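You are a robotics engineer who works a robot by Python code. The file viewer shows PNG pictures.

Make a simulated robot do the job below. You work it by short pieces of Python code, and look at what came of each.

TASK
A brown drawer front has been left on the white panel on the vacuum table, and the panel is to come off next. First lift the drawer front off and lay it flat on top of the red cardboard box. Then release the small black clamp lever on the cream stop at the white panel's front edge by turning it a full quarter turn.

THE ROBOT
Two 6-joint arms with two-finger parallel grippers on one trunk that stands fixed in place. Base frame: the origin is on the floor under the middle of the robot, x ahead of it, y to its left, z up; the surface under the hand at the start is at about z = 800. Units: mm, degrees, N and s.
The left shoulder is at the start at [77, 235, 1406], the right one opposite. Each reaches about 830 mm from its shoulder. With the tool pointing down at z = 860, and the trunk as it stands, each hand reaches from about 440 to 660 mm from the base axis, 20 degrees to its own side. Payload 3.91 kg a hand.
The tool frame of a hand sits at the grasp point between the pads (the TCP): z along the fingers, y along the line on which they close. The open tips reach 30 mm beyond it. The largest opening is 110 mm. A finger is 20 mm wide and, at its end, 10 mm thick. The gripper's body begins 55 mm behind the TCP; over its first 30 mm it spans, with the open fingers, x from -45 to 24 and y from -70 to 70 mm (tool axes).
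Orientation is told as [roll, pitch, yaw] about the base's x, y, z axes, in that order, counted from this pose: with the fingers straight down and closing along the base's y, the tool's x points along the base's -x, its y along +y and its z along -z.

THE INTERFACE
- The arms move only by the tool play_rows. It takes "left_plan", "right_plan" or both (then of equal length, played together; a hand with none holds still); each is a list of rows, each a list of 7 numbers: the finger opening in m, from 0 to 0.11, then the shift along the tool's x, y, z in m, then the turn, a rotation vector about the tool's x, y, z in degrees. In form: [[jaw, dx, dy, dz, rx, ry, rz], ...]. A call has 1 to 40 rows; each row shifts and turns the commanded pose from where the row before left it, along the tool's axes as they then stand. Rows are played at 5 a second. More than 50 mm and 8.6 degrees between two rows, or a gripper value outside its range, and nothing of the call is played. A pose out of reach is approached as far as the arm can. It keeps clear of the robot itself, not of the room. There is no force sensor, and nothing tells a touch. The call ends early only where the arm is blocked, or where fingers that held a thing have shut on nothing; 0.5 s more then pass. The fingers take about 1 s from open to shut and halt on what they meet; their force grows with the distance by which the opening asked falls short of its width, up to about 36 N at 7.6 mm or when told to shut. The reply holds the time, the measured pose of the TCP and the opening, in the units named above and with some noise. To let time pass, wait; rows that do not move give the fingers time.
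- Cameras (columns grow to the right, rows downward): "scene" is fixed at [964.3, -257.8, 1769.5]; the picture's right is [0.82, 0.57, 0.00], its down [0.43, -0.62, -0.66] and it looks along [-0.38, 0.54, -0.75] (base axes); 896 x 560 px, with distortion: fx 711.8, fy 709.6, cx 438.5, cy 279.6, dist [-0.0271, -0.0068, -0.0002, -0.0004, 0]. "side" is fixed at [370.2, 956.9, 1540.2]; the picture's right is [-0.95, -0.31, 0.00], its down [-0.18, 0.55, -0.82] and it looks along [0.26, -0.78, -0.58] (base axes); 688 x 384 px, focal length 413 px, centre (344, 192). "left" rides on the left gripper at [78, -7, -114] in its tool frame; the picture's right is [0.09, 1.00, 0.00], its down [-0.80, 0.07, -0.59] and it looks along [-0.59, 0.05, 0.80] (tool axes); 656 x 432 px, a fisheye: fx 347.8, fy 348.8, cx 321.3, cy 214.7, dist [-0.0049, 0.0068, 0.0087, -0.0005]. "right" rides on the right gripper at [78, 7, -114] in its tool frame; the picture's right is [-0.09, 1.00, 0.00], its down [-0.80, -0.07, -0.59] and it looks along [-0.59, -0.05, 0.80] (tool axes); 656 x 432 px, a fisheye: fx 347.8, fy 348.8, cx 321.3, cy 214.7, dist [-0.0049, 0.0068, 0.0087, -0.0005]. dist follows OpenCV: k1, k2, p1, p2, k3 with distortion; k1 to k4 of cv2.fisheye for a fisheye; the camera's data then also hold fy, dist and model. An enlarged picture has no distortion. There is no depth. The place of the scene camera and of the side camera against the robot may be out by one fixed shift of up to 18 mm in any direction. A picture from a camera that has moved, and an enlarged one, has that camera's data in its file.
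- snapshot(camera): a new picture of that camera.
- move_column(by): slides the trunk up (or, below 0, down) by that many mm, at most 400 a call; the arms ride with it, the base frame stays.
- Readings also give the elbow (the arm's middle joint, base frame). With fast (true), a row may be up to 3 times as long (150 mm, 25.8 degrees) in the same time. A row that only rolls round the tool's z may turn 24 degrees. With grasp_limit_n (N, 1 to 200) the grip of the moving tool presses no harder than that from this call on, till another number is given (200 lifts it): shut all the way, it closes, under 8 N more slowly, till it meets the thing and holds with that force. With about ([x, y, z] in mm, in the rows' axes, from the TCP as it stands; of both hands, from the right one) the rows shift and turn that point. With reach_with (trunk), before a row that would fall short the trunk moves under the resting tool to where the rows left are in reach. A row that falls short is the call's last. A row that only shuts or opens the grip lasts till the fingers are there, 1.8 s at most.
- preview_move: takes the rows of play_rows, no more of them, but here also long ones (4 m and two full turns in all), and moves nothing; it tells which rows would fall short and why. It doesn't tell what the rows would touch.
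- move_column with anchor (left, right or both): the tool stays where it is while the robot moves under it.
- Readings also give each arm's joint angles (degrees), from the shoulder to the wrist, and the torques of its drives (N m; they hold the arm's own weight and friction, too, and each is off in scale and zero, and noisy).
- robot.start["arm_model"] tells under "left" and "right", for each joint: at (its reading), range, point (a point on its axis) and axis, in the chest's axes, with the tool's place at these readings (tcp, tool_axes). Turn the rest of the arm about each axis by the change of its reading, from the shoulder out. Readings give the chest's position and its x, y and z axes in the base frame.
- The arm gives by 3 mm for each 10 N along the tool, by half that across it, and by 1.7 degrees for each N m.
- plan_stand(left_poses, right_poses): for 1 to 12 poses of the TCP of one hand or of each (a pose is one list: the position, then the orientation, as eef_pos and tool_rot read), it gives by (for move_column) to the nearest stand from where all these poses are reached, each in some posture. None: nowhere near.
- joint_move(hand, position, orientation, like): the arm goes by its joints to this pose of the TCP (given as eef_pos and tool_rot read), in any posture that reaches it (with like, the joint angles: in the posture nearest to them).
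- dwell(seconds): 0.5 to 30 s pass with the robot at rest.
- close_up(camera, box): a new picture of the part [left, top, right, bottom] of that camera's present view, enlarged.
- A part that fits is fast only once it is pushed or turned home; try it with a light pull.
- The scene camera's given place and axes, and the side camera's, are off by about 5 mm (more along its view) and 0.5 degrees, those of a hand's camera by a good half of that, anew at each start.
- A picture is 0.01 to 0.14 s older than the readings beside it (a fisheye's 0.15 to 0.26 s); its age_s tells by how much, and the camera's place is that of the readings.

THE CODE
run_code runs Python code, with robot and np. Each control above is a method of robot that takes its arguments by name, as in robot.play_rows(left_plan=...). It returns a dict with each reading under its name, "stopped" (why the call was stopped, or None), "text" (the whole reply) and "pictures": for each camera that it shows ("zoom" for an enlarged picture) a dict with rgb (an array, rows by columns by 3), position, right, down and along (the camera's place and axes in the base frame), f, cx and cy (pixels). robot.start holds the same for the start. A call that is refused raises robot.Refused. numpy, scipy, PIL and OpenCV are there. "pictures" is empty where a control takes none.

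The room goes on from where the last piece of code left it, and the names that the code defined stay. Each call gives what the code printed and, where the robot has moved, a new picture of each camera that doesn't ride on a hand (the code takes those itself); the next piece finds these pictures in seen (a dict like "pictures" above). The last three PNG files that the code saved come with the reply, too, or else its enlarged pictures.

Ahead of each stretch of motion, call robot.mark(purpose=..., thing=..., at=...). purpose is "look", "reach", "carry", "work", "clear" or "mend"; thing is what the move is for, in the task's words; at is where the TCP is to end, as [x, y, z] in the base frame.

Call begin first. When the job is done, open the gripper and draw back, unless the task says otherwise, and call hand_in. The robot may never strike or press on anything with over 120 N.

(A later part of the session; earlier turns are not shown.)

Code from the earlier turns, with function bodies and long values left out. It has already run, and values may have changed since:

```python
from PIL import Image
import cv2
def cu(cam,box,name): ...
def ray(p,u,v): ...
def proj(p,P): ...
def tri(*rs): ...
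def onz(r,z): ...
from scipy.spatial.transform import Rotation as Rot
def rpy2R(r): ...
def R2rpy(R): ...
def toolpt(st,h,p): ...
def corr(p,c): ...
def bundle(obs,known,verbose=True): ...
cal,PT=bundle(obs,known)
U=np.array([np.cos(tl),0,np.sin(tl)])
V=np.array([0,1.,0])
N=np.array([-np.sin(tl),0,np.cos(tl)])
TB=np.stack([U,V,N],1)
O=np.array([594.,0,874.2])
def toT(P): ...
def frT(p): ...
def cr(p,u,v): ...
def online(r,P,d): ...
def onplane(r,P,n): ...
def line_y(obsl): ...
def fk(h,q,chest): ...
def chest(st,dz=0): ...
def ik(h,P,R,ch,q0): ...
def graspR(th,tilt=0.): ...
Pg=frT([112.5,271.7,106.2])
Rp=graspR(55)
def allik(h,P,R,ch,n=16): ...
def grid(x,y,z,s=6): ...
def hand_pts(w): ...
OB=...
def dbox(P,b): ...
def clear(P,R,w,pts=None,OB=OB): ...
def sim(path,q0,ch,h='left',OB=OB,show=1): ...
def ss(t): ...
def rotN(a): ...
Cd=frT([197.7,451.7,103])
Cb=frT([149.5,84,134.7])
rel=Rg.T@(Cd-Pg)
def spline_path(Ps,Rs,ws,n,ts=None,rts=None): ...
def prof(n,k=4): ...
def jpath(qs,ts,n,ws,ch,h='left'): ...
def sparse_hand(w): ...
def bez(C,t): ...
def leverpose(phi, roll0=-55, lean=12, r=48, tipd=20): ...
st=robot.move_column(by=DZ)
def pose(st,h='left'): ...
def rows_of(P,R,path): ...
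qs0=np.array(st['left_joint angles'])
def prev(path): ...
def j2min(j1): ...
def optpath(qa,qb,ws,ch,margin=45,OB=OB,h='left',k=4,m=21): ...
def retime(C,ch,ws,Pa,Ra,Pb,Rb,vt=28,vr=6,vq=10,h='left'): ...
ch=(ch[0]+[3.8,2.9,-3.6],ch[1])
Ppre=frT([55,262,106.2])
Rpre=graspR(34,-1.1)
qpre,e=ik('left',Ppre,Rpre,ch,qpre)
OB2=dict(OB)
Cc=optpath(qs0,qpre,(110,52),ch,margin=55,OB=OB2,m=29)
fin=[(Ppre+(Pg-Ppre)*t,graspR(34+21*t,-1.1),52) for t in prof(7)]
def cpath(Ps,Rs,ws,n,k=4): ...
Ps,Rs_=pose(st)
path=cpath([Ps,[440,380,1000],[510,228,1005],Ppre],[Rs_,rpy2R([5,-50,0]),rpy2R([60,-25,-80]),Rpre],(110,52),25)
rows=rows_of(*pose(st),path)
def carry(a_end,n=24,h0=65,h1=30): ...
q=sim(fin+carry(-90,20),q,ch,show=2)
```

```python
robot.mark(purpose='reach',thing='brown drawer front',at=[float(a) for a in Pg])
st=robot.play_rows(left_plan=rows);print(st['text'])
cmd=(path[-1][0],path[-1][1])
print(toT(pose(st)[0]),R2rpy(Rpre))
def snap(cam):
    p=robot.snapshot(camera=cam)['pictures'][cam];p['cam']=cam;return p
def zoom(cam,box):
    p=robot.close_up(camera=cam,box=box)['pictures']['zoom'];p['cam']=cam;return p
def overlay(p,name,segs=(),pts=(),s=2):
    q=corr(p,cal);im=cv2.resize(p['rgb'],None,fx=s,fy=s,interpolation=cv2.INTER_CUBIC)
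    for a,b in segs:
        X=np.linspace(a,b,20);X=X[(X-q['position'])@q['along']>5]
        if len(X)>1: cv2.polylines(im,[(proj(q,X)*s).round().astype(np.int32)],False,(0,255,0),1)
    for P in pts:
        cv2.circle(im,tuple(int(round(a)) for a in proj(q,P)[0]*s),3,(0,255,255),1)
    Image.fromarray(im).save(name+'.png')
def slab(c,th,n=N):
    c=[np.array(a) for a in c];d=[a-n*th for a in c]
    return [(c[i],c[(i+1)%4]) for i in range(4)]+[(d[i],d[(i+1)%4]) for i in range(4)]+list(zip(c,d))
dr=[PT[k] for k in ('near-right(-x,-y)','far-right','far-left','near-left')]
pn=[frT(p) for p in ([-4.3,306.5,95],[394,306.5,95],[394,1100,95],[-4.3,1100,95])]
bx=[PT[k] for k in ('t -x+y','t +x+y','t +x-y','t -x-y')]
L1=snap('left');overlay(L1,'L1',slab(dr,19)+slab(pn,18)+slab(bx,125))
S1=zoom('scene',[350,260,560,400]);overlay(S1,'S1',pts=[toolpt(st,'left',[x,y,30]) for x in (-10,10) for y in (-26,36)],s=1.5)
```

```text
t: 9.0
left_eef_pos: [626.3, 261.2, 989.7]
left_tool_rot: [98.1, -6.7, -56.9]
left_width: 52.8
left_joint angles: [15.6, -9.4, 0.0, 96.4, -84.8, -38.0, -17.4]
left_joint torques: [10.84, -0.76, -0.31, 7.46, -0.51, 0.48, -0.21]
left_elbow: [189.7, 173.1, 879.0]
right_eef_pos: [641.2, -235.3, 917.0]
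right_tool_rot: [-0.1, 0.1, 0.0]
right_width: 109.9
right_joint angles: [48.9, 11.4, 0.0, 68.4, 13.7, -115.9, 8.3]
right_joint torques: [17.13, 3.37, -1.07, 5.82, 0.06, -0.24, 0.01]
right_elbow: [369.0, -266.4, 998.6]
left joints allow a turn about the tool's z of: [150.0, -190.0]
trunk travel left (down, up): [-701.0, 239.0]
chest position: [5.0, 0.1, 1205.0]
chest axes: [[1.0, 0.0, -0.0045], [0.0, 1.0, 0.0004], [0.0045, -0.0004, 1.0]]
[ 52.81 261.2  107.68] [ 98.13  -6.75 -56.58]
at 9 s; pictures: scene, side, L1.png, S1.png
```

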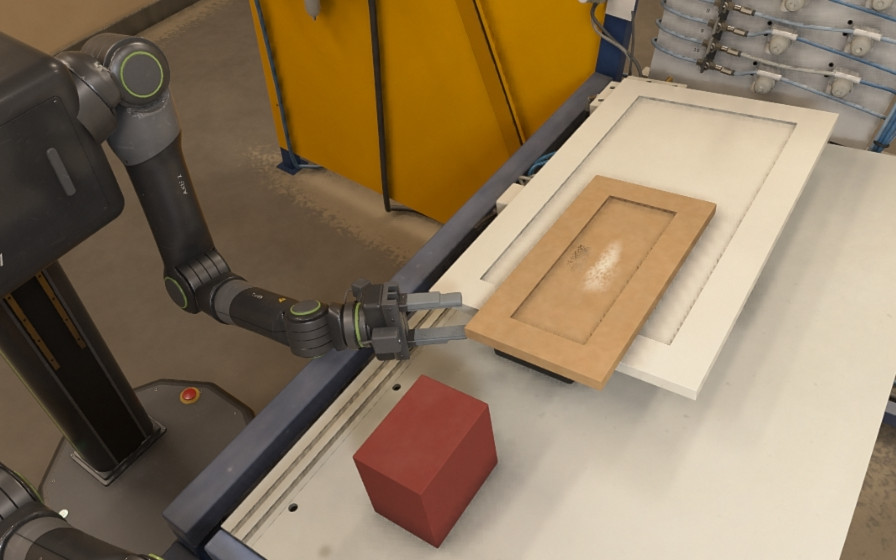

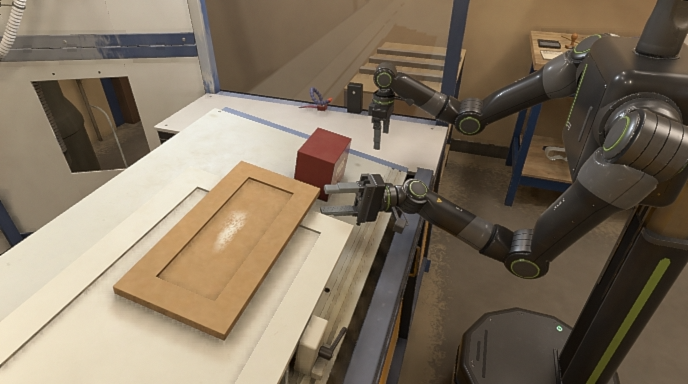

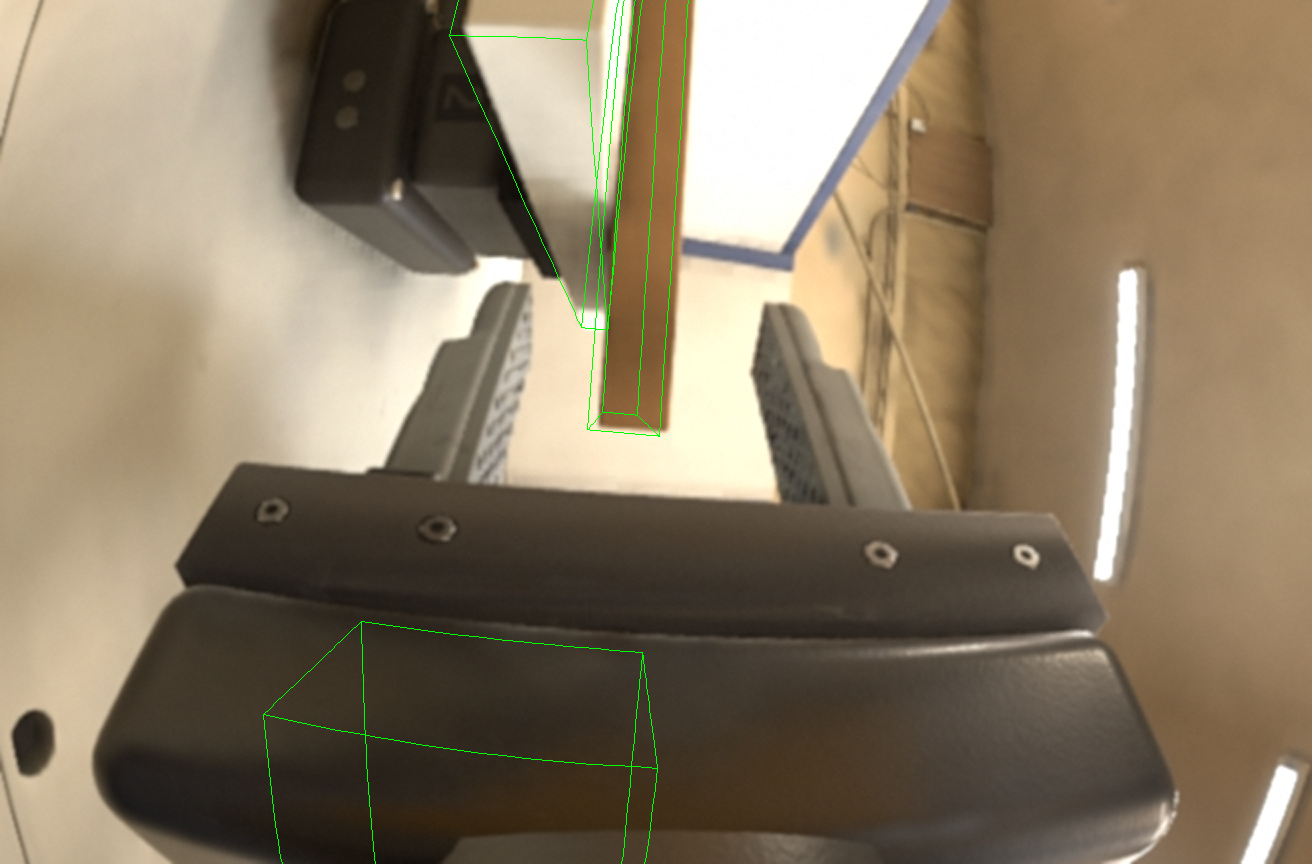

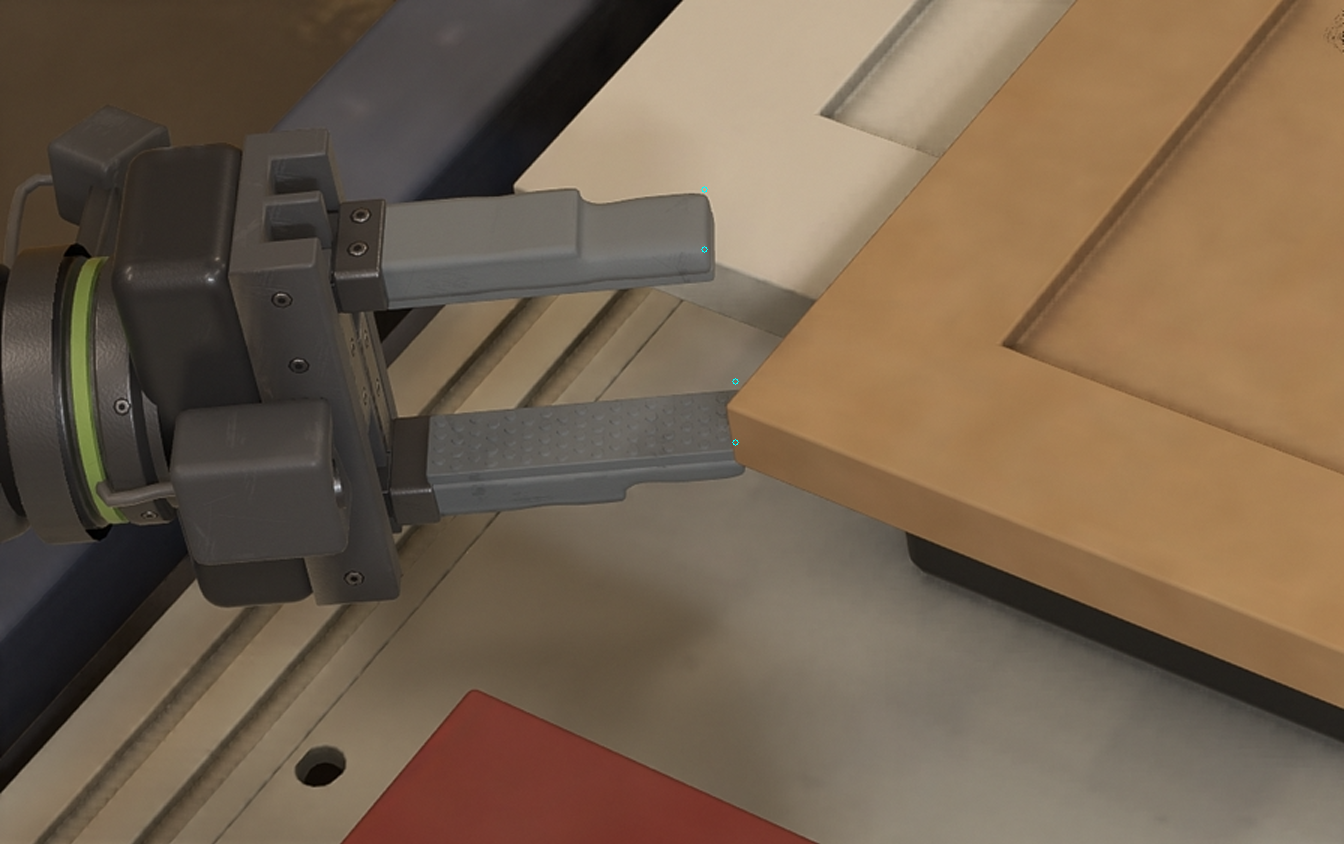

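```python
Pg=frT([112.5,272.5,108.3]);Rg=graspR(55,-1.1)
Pa,Ra=pose(st)
fin=cpath([Pa,Pg],[Ra,Rg],(52,38),8,k=3)
st=robot.play_rows(left_plan=rows_of(Pa,Ra,fin));print(st['text'])
print(toT(pose(st)[0]),R2rpy(Rg));st_free=st
L2=snap('left');overlay(L2,'L2',slab(dr,19)+slab(pn,18))
S2=zoom('scene',[370,280,560,420]);overlay(S2,'S2',pts=[toolpt(st,'left',[x,y,30]) for x in (-10,10) for y in (29,)],s=1.5)
D2=zoom('side',[280,150,390,230]);overlay(D2,'D2',pts=[toolpt(st,'left',[x,y,30]) for x in (-10,10) for y in (29,)],s=2)
```

```text
rows 8 max step 0.0097 3.41
t: 11.1
left_eef_pos: [685.1, 273.0, 1001.0]
left_tool_rot: [95.6, -9.4, -35.3]
left_width: 37.0
left_joint angles: [35.0, -7.0, 0.0, 71.3, -93.0, -66.0, -4.4]
left_joint torques: [15.14, -0.35, -0.77, 6.75, -0.89, 0.36, -0.15]
left_elbow: [294.3, 176.3, 932.9]
right_eef_pos: [641.2, -235.3, 917.0]
right_tool_rot: [-0.1, 0.1, 0.0]
right_width: 109.9
right_joint angles: [48.9, 11.4, 0.0, 68.6, 13.7, -116.1, 8.4]
right_joint torques: [16.82, 3.7, -0.82, 5.56, 0.05, -0.22, 0.02]
right_elbow: [369.3, -268.5, 998.4]
left joints allow a turn about the tool's z of: [160.0, -170.0]
trunk travel left (down, up): [-701.0, 239.0]
chest position: [6.3, 0.9, 1205.0]
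chest axes: [[1.0, 0.0, -0.005], [0.0, 1.0, 0.0004], [0.005, -0.0004, 1.0]]
[112.68 273.   108.08] [ 95.18  -9.21 -35.52]
at 11 s; pictures: scene, side, L2.png, S2.png, D2.png
```

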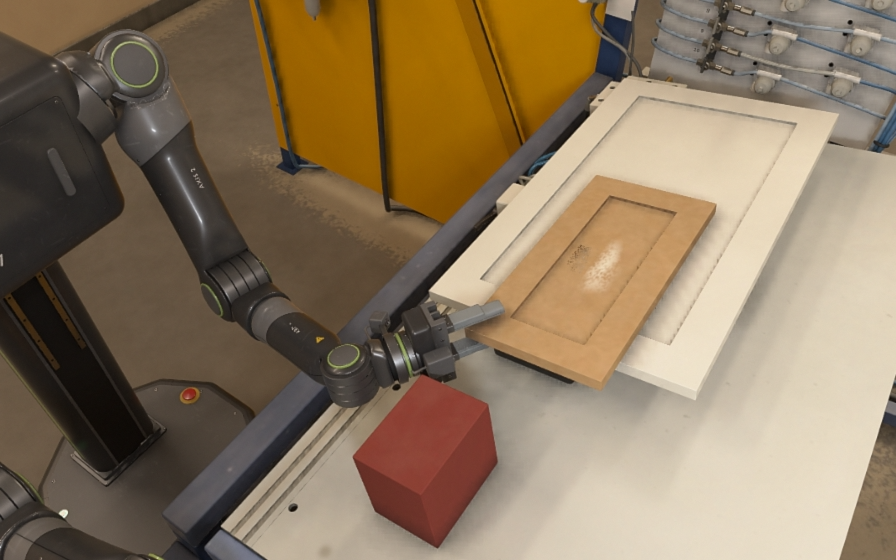

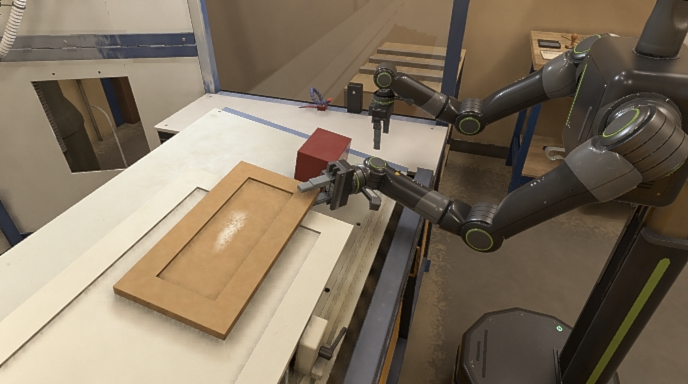

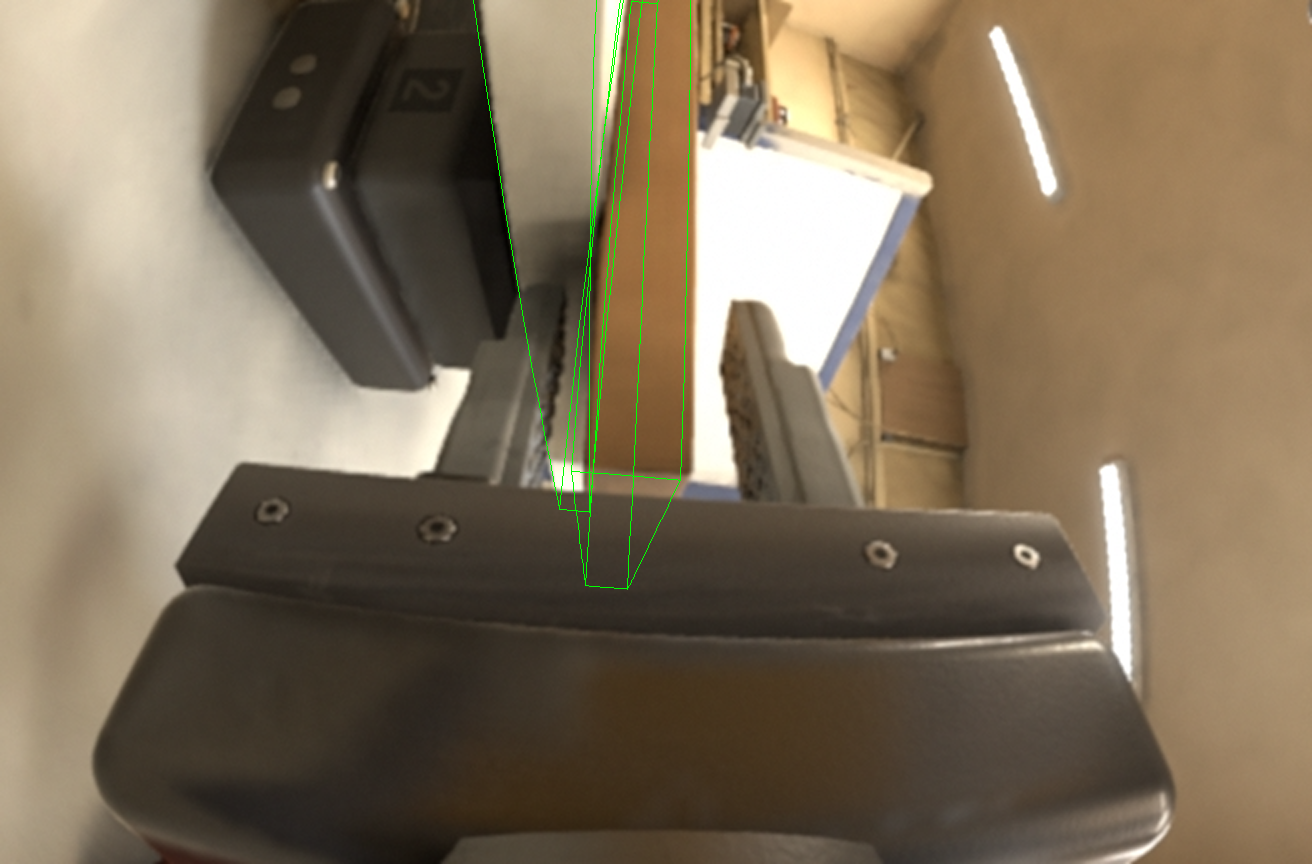

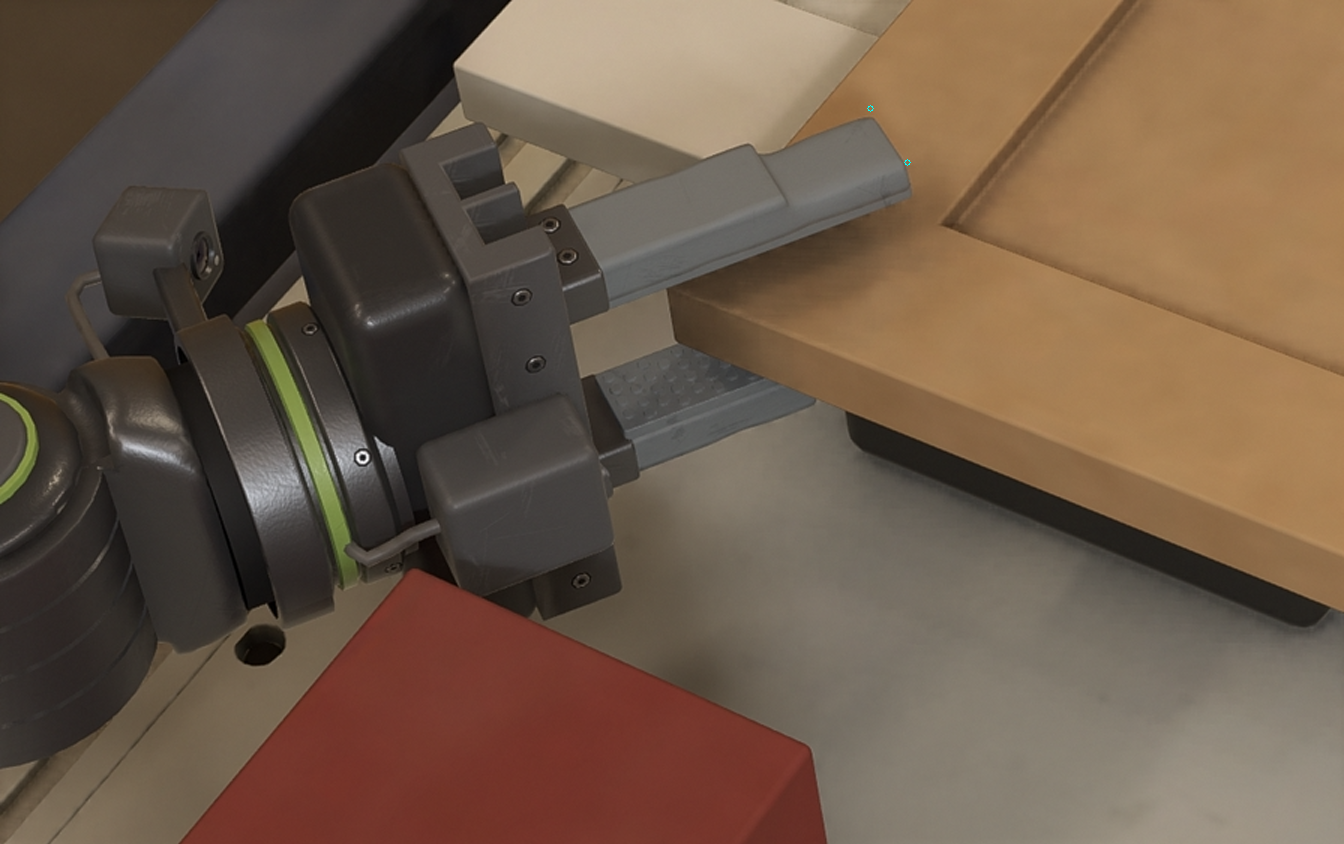

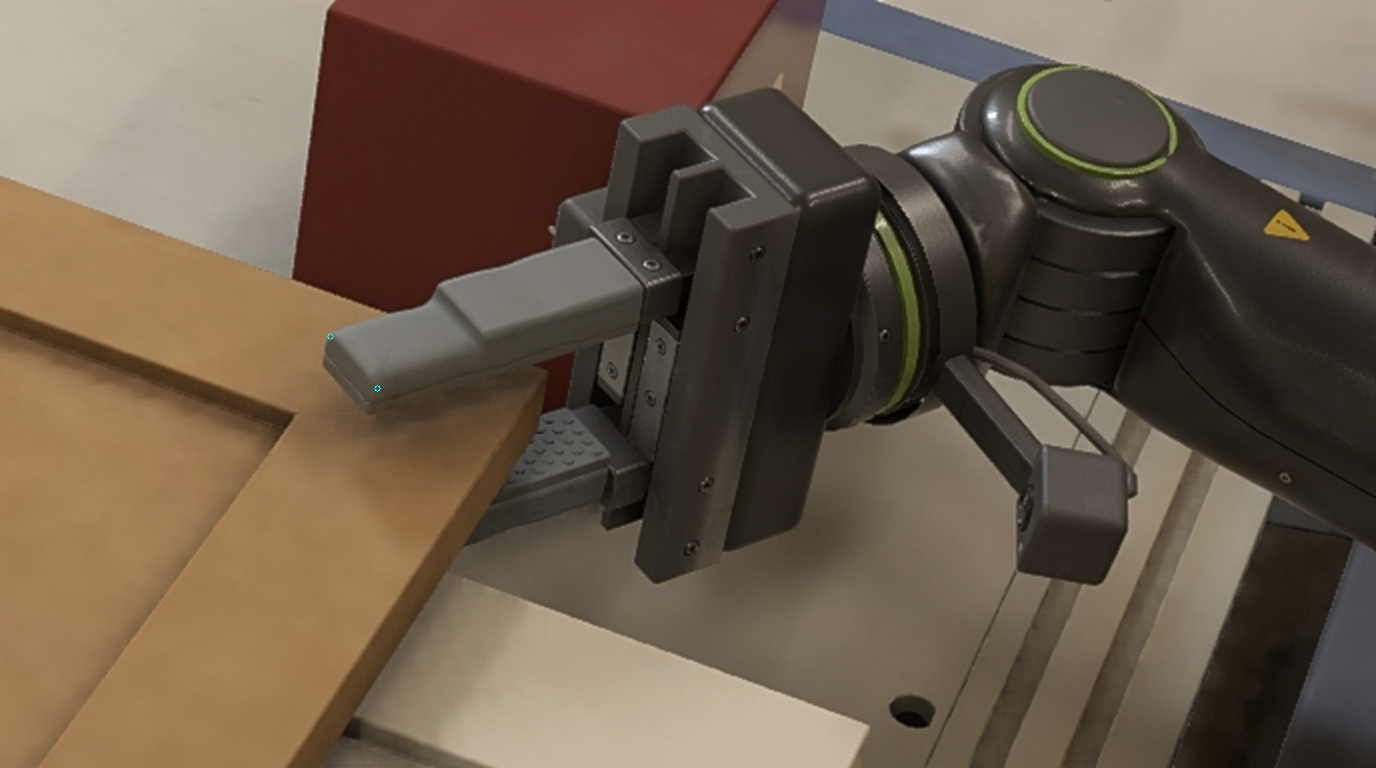

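```python
st=robot.play_rows(left_plan=[[0,0,0,0,0,0,0]]);print(st['left_width'],st['left_eef_pos'],st['left_tool_rot'],st['left_joint torques'],st['stopped'])
st_grip=st
if 13<st['left_width']<22:
    Re=rotN(-90)@Rp;Pe=Cb-Re@rel
    robot.mark(purpose='carry',thing='brown drawer front',at=[float(a) for a in Pe])
    Pa,Ra=pose(st_free)
    dc=(Cd-Pa);dc/=np.linalg.norm(dc);ax=np.cross(dc,N);ax/=np.linalg.norm(ax)
    Pl=Pa+N*28;Rl=Rot.from_rotvec(ax*np.radians(3.5)).as_matrix()@Ra
    st=robot.play_rows(left_plan=rows_of(Pa,Ra,cpath([Pa,Pl],[Ra,Rl],(0,0),7,k=2)));print(st['text'])
    cmd=(Pl,Rl);print(toT(Pl),toT(pose(st)[0]),R2rpy(Rl))
L3=snap('left');overlay(L3,'L3')
S3=zoom('scene',[420,130,740,400]);overlay(S3,'S3',s=1.5)
D3=zoom('side',[90,130,350,350]);overlay(D3,'D3',s=2)
```

```text
19.0 [685.5, 272.6, 1000.9] [95.0, -9.4, -35.3] [19.15, 0.99, -0.51, 9.26, -2.03, 0.5, -0.25] None
rows 7 max step 0.0047 0.58
t: 15.4
left_eef_pos: [680.3, 272.1, 1029.2]
left_tool_rot: [98.7, -8.5, -35.5]
left_width: 19.2
left_joint angles: [35.0, -7.4, 0.0, 75.1, -95.2, -65.4, -7.9]
left_joint torques: [20.98, 3.19, -0.73, 10.58, -3.88, 1.23, -0.55]
left_elbow: [293.9, 173.0, 927.7]
right_eef_pos: [643.0, -234.2, 915.7]
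right_tool_rot: [-0.1, 0.1, 0.0]
right_width: 109.9
right_joint angles: [48.8, 11.4, 0.0, 68.9, 13.7, -116.2, 8.4]
right_joint torques: [16.57, 3.17, -0.95, 5.53, 0.09, -0.2, 0.01]
right_elbow: [369.7, -271.2, 998.1]
left joints allow a turn about the tool's z of: [160.0, -180.0]
trunk travel left (down, up): [-701.0, 239.0]
chest position: [8.2, 0.0, 1206.4]
chest axes: [[1.0, 0.0, -0.0065], [0.0, 1.0, -0.0004], [0.0065, 0.0004, 1.0]]
[112.68 273.   136.08] [113.1  272.1  136.68] [ 99.05  -8.83 -35.27]
at 15 s; pictures: scene, side, L3.png, S3.png, D3.png
```

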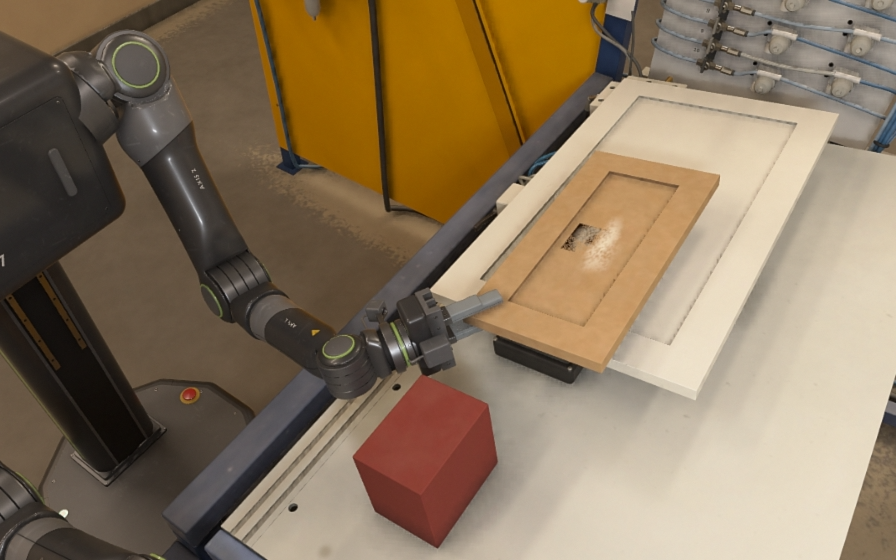

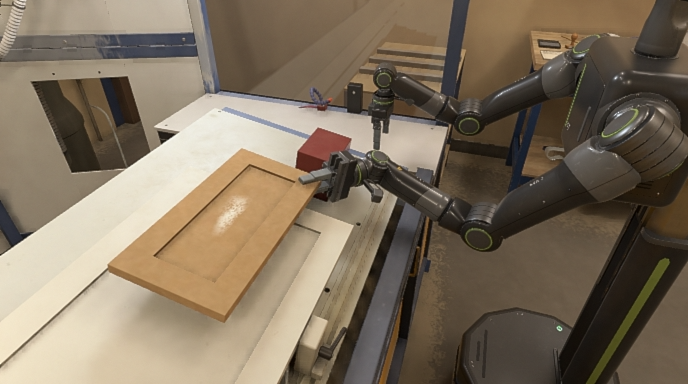

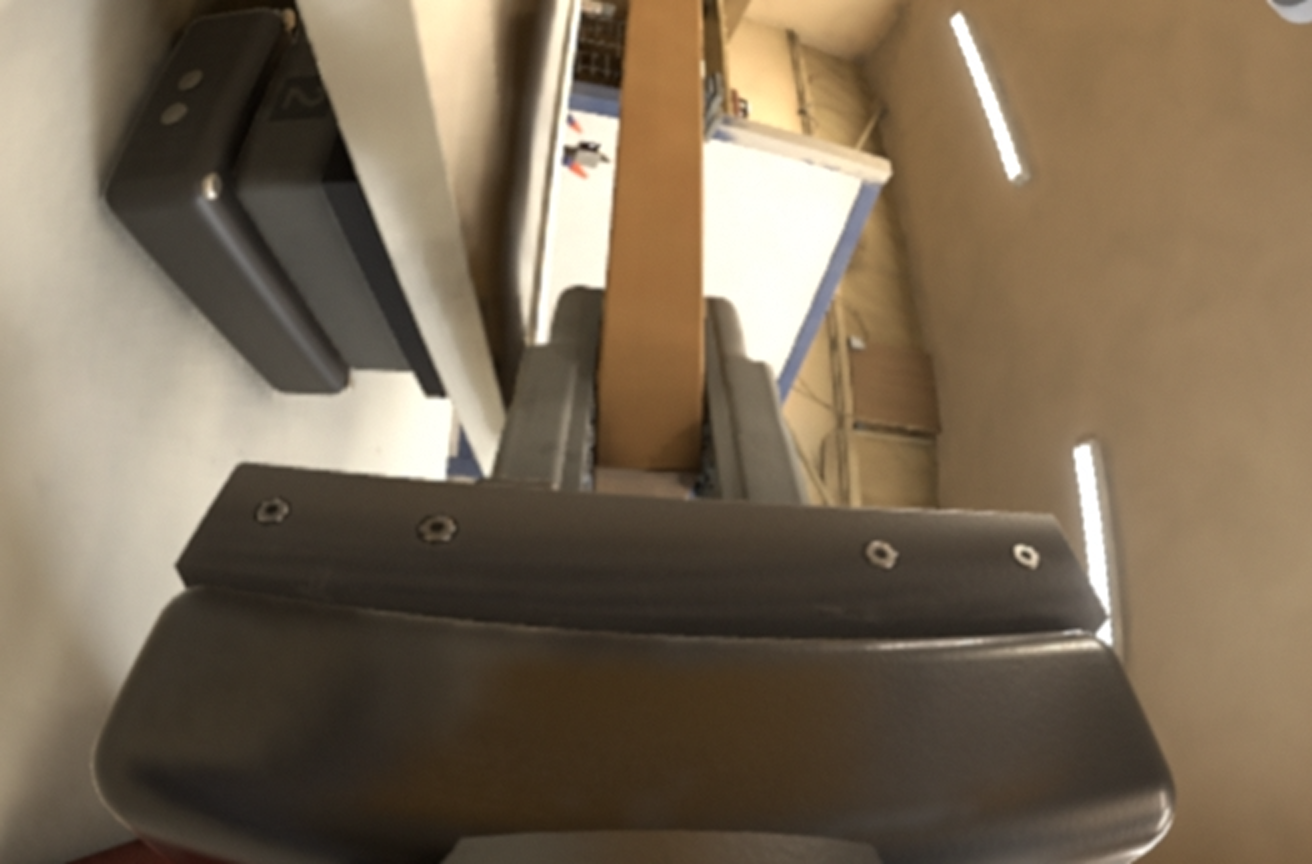

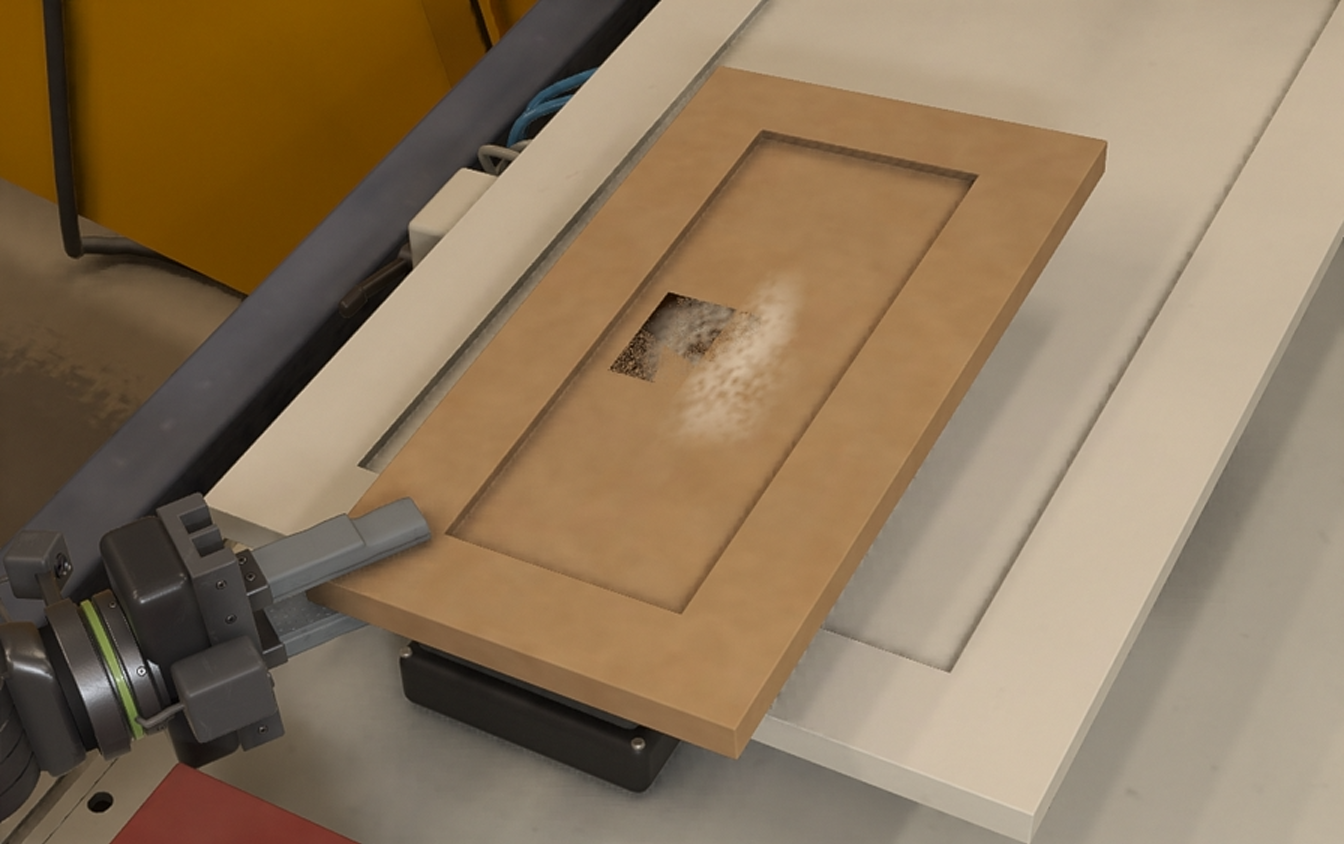

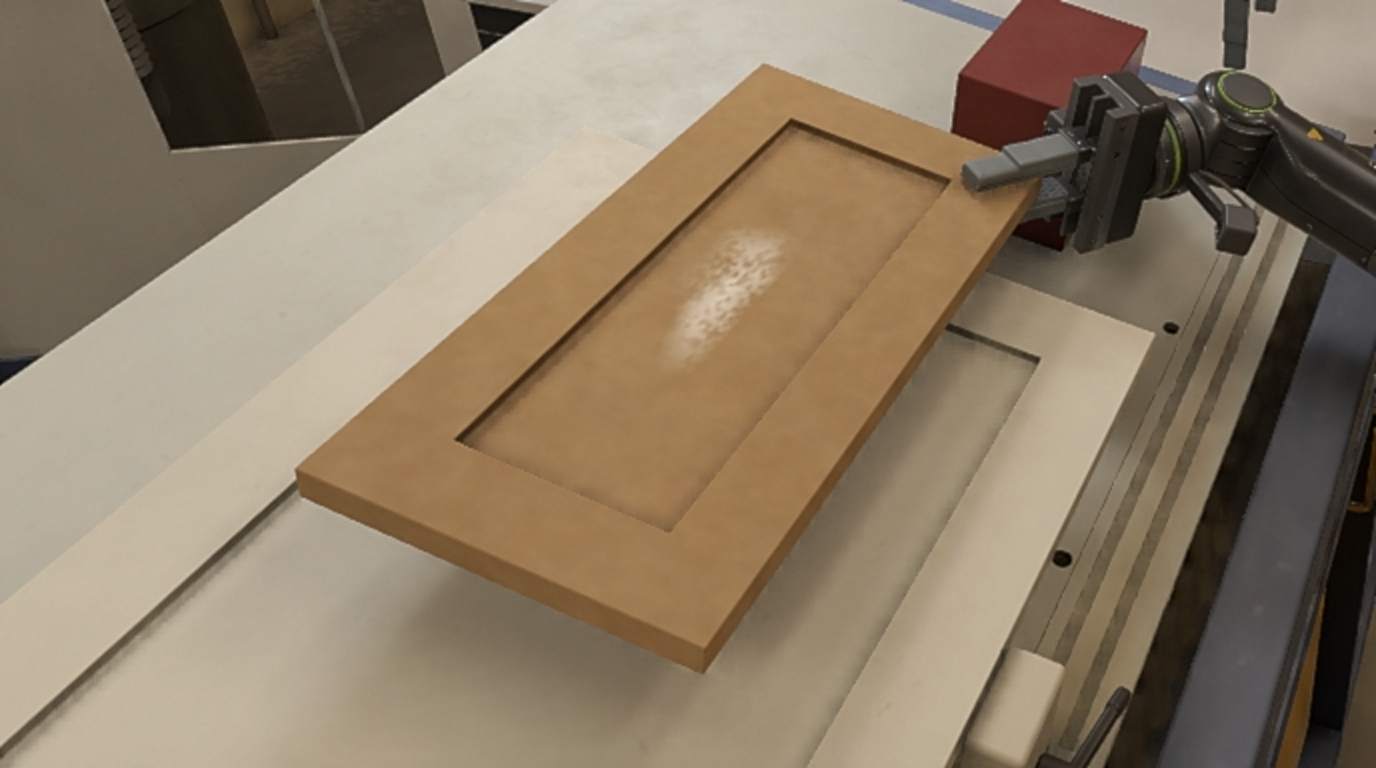

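```python
def T2(pa,a,sa,pb,b,sb): return tri(cr(pa,a[0]/sa,a[1]/sa),cr(pb,b[0]/sb,b[1]/sb))
loc={'fr':[100,-200],'fl':[100,200],'nl':[-100,200],'nr':[-100,-200],'inr':[-55,-155],'ifr':[55,-155],'ifl':[55,155],'inl':[-55,155]}
m={'fr':((737,729),(764,64)),'fl':((1107,141),(295,470)),'nl':((720,66),(706,648)),'inr':((446,535),(950,180)),'ifr':((683,614),(791,119)),'ifl':((978,175),(455,439)),'inl':((762,129),(670,532))}
def fitboard(W):
    A=np.array([loc[k]+[0] for k in W],float);B=np.array(list(W.values()))
    r,e=Rot.align_vectors(B-B.mean(0),A-A.mean(0));R=r.as_matrix();c=B.mean(0)-R@A.mean(0)
    print('centre(top)',toT(c),'euler in table',Rot.from_matrix(TB.T@R).as_euler('zyx',degrees=True),'err',e);return c,R
W={}
for k,(a,b) in m.items():
    X=T2(S3,a,1.5,D3,b,2);W[k]=X[0];print(k,toT(X[0]),X[1])
cB,RB=fitboard(W)
Pa,Ra=pose(st)
relP=Ra.T@(cB-Pa);relR=Ra.T@RB;print(relP,relR)
def hand_for(c,R): 
    Rh=R@relR.T;return c-Rh@relP,Rh
RBe=rotN(-90)@TB;cBe=frT([149.5,84,124.6+19.5])
Pe,Re=hand_for(cBe,RBe);print(toT(Pe),R2rpy(Re))
Rflat=hand_for(cBe,TB)[1]
cp=cpath([Pa,Pa+N*45-U*15+V*8,frT([35,235,170]),Pe+N*32+U*5,Pe+N*14],[Ra,rotN(-8)@Ra,rotN(-55)@Rflat,rotN(-88)@Rflat,Re],(0,0),28,k=5)
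q=sim([(p,r,19) for p,r,w in cp],st['left_joint angles'],ch,show=2)
bg=grid((-100,100),(-200,200),(-19.5,-19),10)
print([[round(float(dbox((((bg@relR.T+relP)@r.T+p)-O)@TB,OB[k]).min())) for k in('box','panel')] for p,r,w in cp])
print('min y',min((((bg@relR.T+relP)@r.T+p)[:,1].min()) for p,r,w in cp))
rows=rows_of(Pa,Ra,cp);print(robot.preview_move(left_plan=rows)['text'])
```

```text
fr [296.69 251.3  149.94] [0.4, 0.4]
fl [297.07 651.3  160.76] [0.1, 0.1]
nl [ 98.01 651.3  155.65] [0.5, 0.5]
inr [143.14 296.   146.77] [0.4, 0.4]
ifr [252.56 295.9  149.99] [0.2, 0.2]
ifl [252.59 605.9  158.93] [0.0, 0.0]
inl [142.42 606.8  156.06] [0.2, 0.2]
centre(top) [197.49 451.24 152.83] euler in table [-0.02 -1.53  1.61] err 1.5670722517461473
[ 33.82   7.15 195.65] [[-0.82  0.57  0.01]
 [ 0.   -0.01  1.  ]
 [ 0.57  0.82  0.01]]
[-30.05 168.6  135.26] [  99.06    6.41 -124.51]
0 [ 680.  272. 1031.] [ 35.  -7.   0.  74. -95. -65.  -8.] 0.0 elb [297. 173. 929.] ('body', 'box') 11.0
2 [ 675.  273. 1037.] [ 34.  -8.   0.  78. -94. -63. -10.] 0.0 elb [290. 174. 924.] ('body', 'box') 17.6
4 [ 666.  271. 1044.] [ 30.  -8.   0.  85. -91. -56. -15.] 0.0 elb [272. 174. 912.] ('body', 'box') 31.8
6 [ 653.  266. 1050.] [ 25.  -8.   0.  93. -85. -47. -22.] 0.0 elb [247. 176. 898.] ('body', 'box') 48.2
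8 [ 639.  258. 1051.] [ 20.  -8.   0. 101. -74. -38. -32.] 0.0 elb [220. 180. 885.] ('body', 'panel') 56.3
10 [ 623.  247. 1051.] [ 16.  -7.   0. 108. -57. -30. -46.] 0.0 elb [194. 190. 874.] ('body', 'panel') 57.4
12 [ 607.  235. 1049.] [ 11.  -4.   0. 113. -32. -24. -66.] 0.0 elb [172. 208. 865.] ('body', 'panel') 60.0
14 [ 591.  221. 1045.] [  8.  -1.   0. 116.  -4. -23. -88.] 0.0 elb [154. 230. 860.] ('body', 'panel') 66.0
16 [ 576.  207. 1040.] [   6.    3.    0.  118.   21.  -24. -107.] 0.0 elb [142. 254. 858.] ('fing', 'box') 71.7
18 [ 563.  194. 1035.] [   5.    6.    0.  119.   41.  -26. -122.] 0.0 elb [133. 274. 859.] ('cam', 'panel') 72.2
20 [ 551.  183. 1030.] [   4.    9.    0.  119.   55.  -29. -133.] 0.0 elb [129. 289. 860.] ('cam', 'panel') 67.2
22 [ 543.  174. 1024.] [   4.   10.    0.  118.   65.  -32. -140.] 0.0 elb [126. 297. 861.] ('cam', 'panel') 62.3
24 [ 538.  170. 1019.] [   3.   11.    0.  117.   70.  -34. -144.] 0.0 elb [124. 301. 861.] ('cam', 'panel') 58.6
26 [ 537.  169. 1016.] [   3.   11.    0.  117.   72.  -34. -146.] 0.0 elb [123. 302. 861.] ('cam', 'panel') 56.8
27 [ 537.  169. 1015.] [   3.   11.    0.  117.   72.  -34. -146.] 0.0 elb [123. 302. 861.] ('cam', 'panel') 56.5
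 max dq 14.0 err 0.0 {('fing', 'panel'): 25.3, ('body', 'box'): 11.0}
[[97, 33], [96, 36], [95, 40], [92, 44], [86, 49], [77, 53], [65, 57], [52, 59], [40, 61], [34, 63], [34, 64], [34, 64], [34, 65], [34, 64], [33, 64], [32, 63], [31, 62], [30, 61], [29, 60], [27, 62], [25, 74], [24, 90], [21, 105], [19, 118], [17, 125], [15, 128], [14, 130], [14, 130]]
min y -16.00074216617665
rows 28 max step 0.0106 5.29
every row is in reach
at 15 s; pictures: scene, side
```

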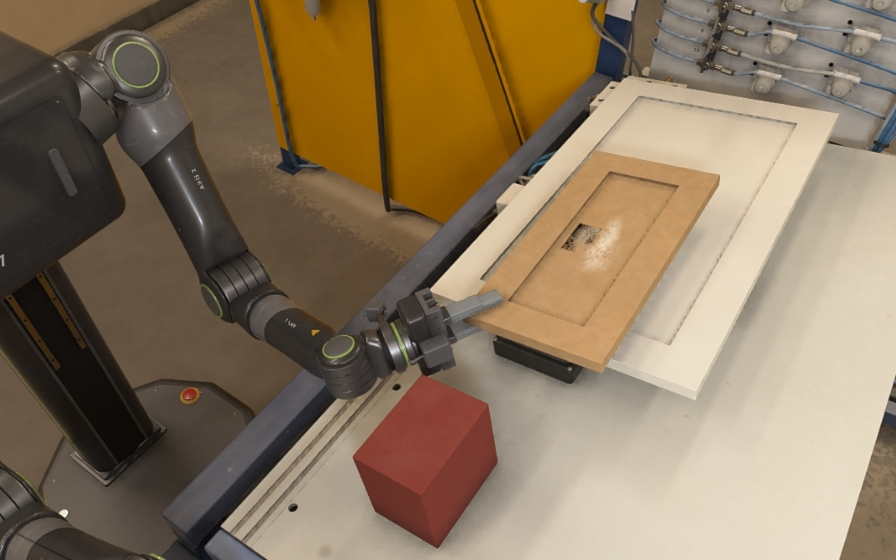

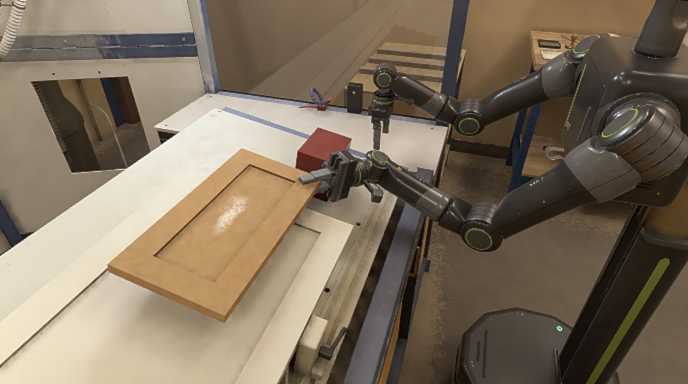

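```python
robot.mark(purpose='carry',thing='brown drawer front',at=[float(a) for a in Pe])
st=robot.play_rows(left_plan=rows);print(st['text'])
print(toT(pose(st)[0]),R2rpy(Re))
L4=snap('left');overlay(L4,'L4',slab(bx,125))
S4=zoom('scene',[260,300,620,560]);overlay(S4,'S4',slab(bx,125),s=1.5)
D4=zoom('side',[230,100,430,210]);overlay(D4,'D4',slab(bx,125),s=2)
```

```text
t: 22.3
left_eef_pos: [536.3, 168.7, 1015.4]
left_tool_rot: [99.1, 6.7, -124.1]
left_width: 19.5
left_joint angles: [2.8, 10.9, 0.0, 117.0, 72.0, -33.6, -146.6]
left_joint torques: [12.39, 0.84, -0.75, 12.61, 1.55, 2.78, -0.5]
left_elbow: [116.7, 298.3, 865.2]
right_eef_pos: [642.9, -234.3, 915.6]
right_tool_rot: [-0.1, 0.1, 0.0]
right_width: 109.9
right_joint angles: [48.9, 11.4, 0.0, 68.5, 13.7, -116.0, 8.4]
right_joint torques: [16.57, 3.49, -0.83, 5.63, 0.1, -0.27, 0.06]
right_elbow: [372.1, -266.5, 999.0]
left joints allow a turn about the tool's z of: [20.0, -310.0]
trunk travel left (down, up): [-701.0, 239.0]
chest position: [6.6, -0.3, 1205.8]
chest axes: [[1.0, 0.0, -0.0055], [0.0, 1.0, -0.0003], [0.0055, 0.0003, 1.0]]
[-31.   168.7  149.35] [  99.06    6.41 -124.51]
at 22 s; pictures: scene, side, L4.png, S4.png, D4.png
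```

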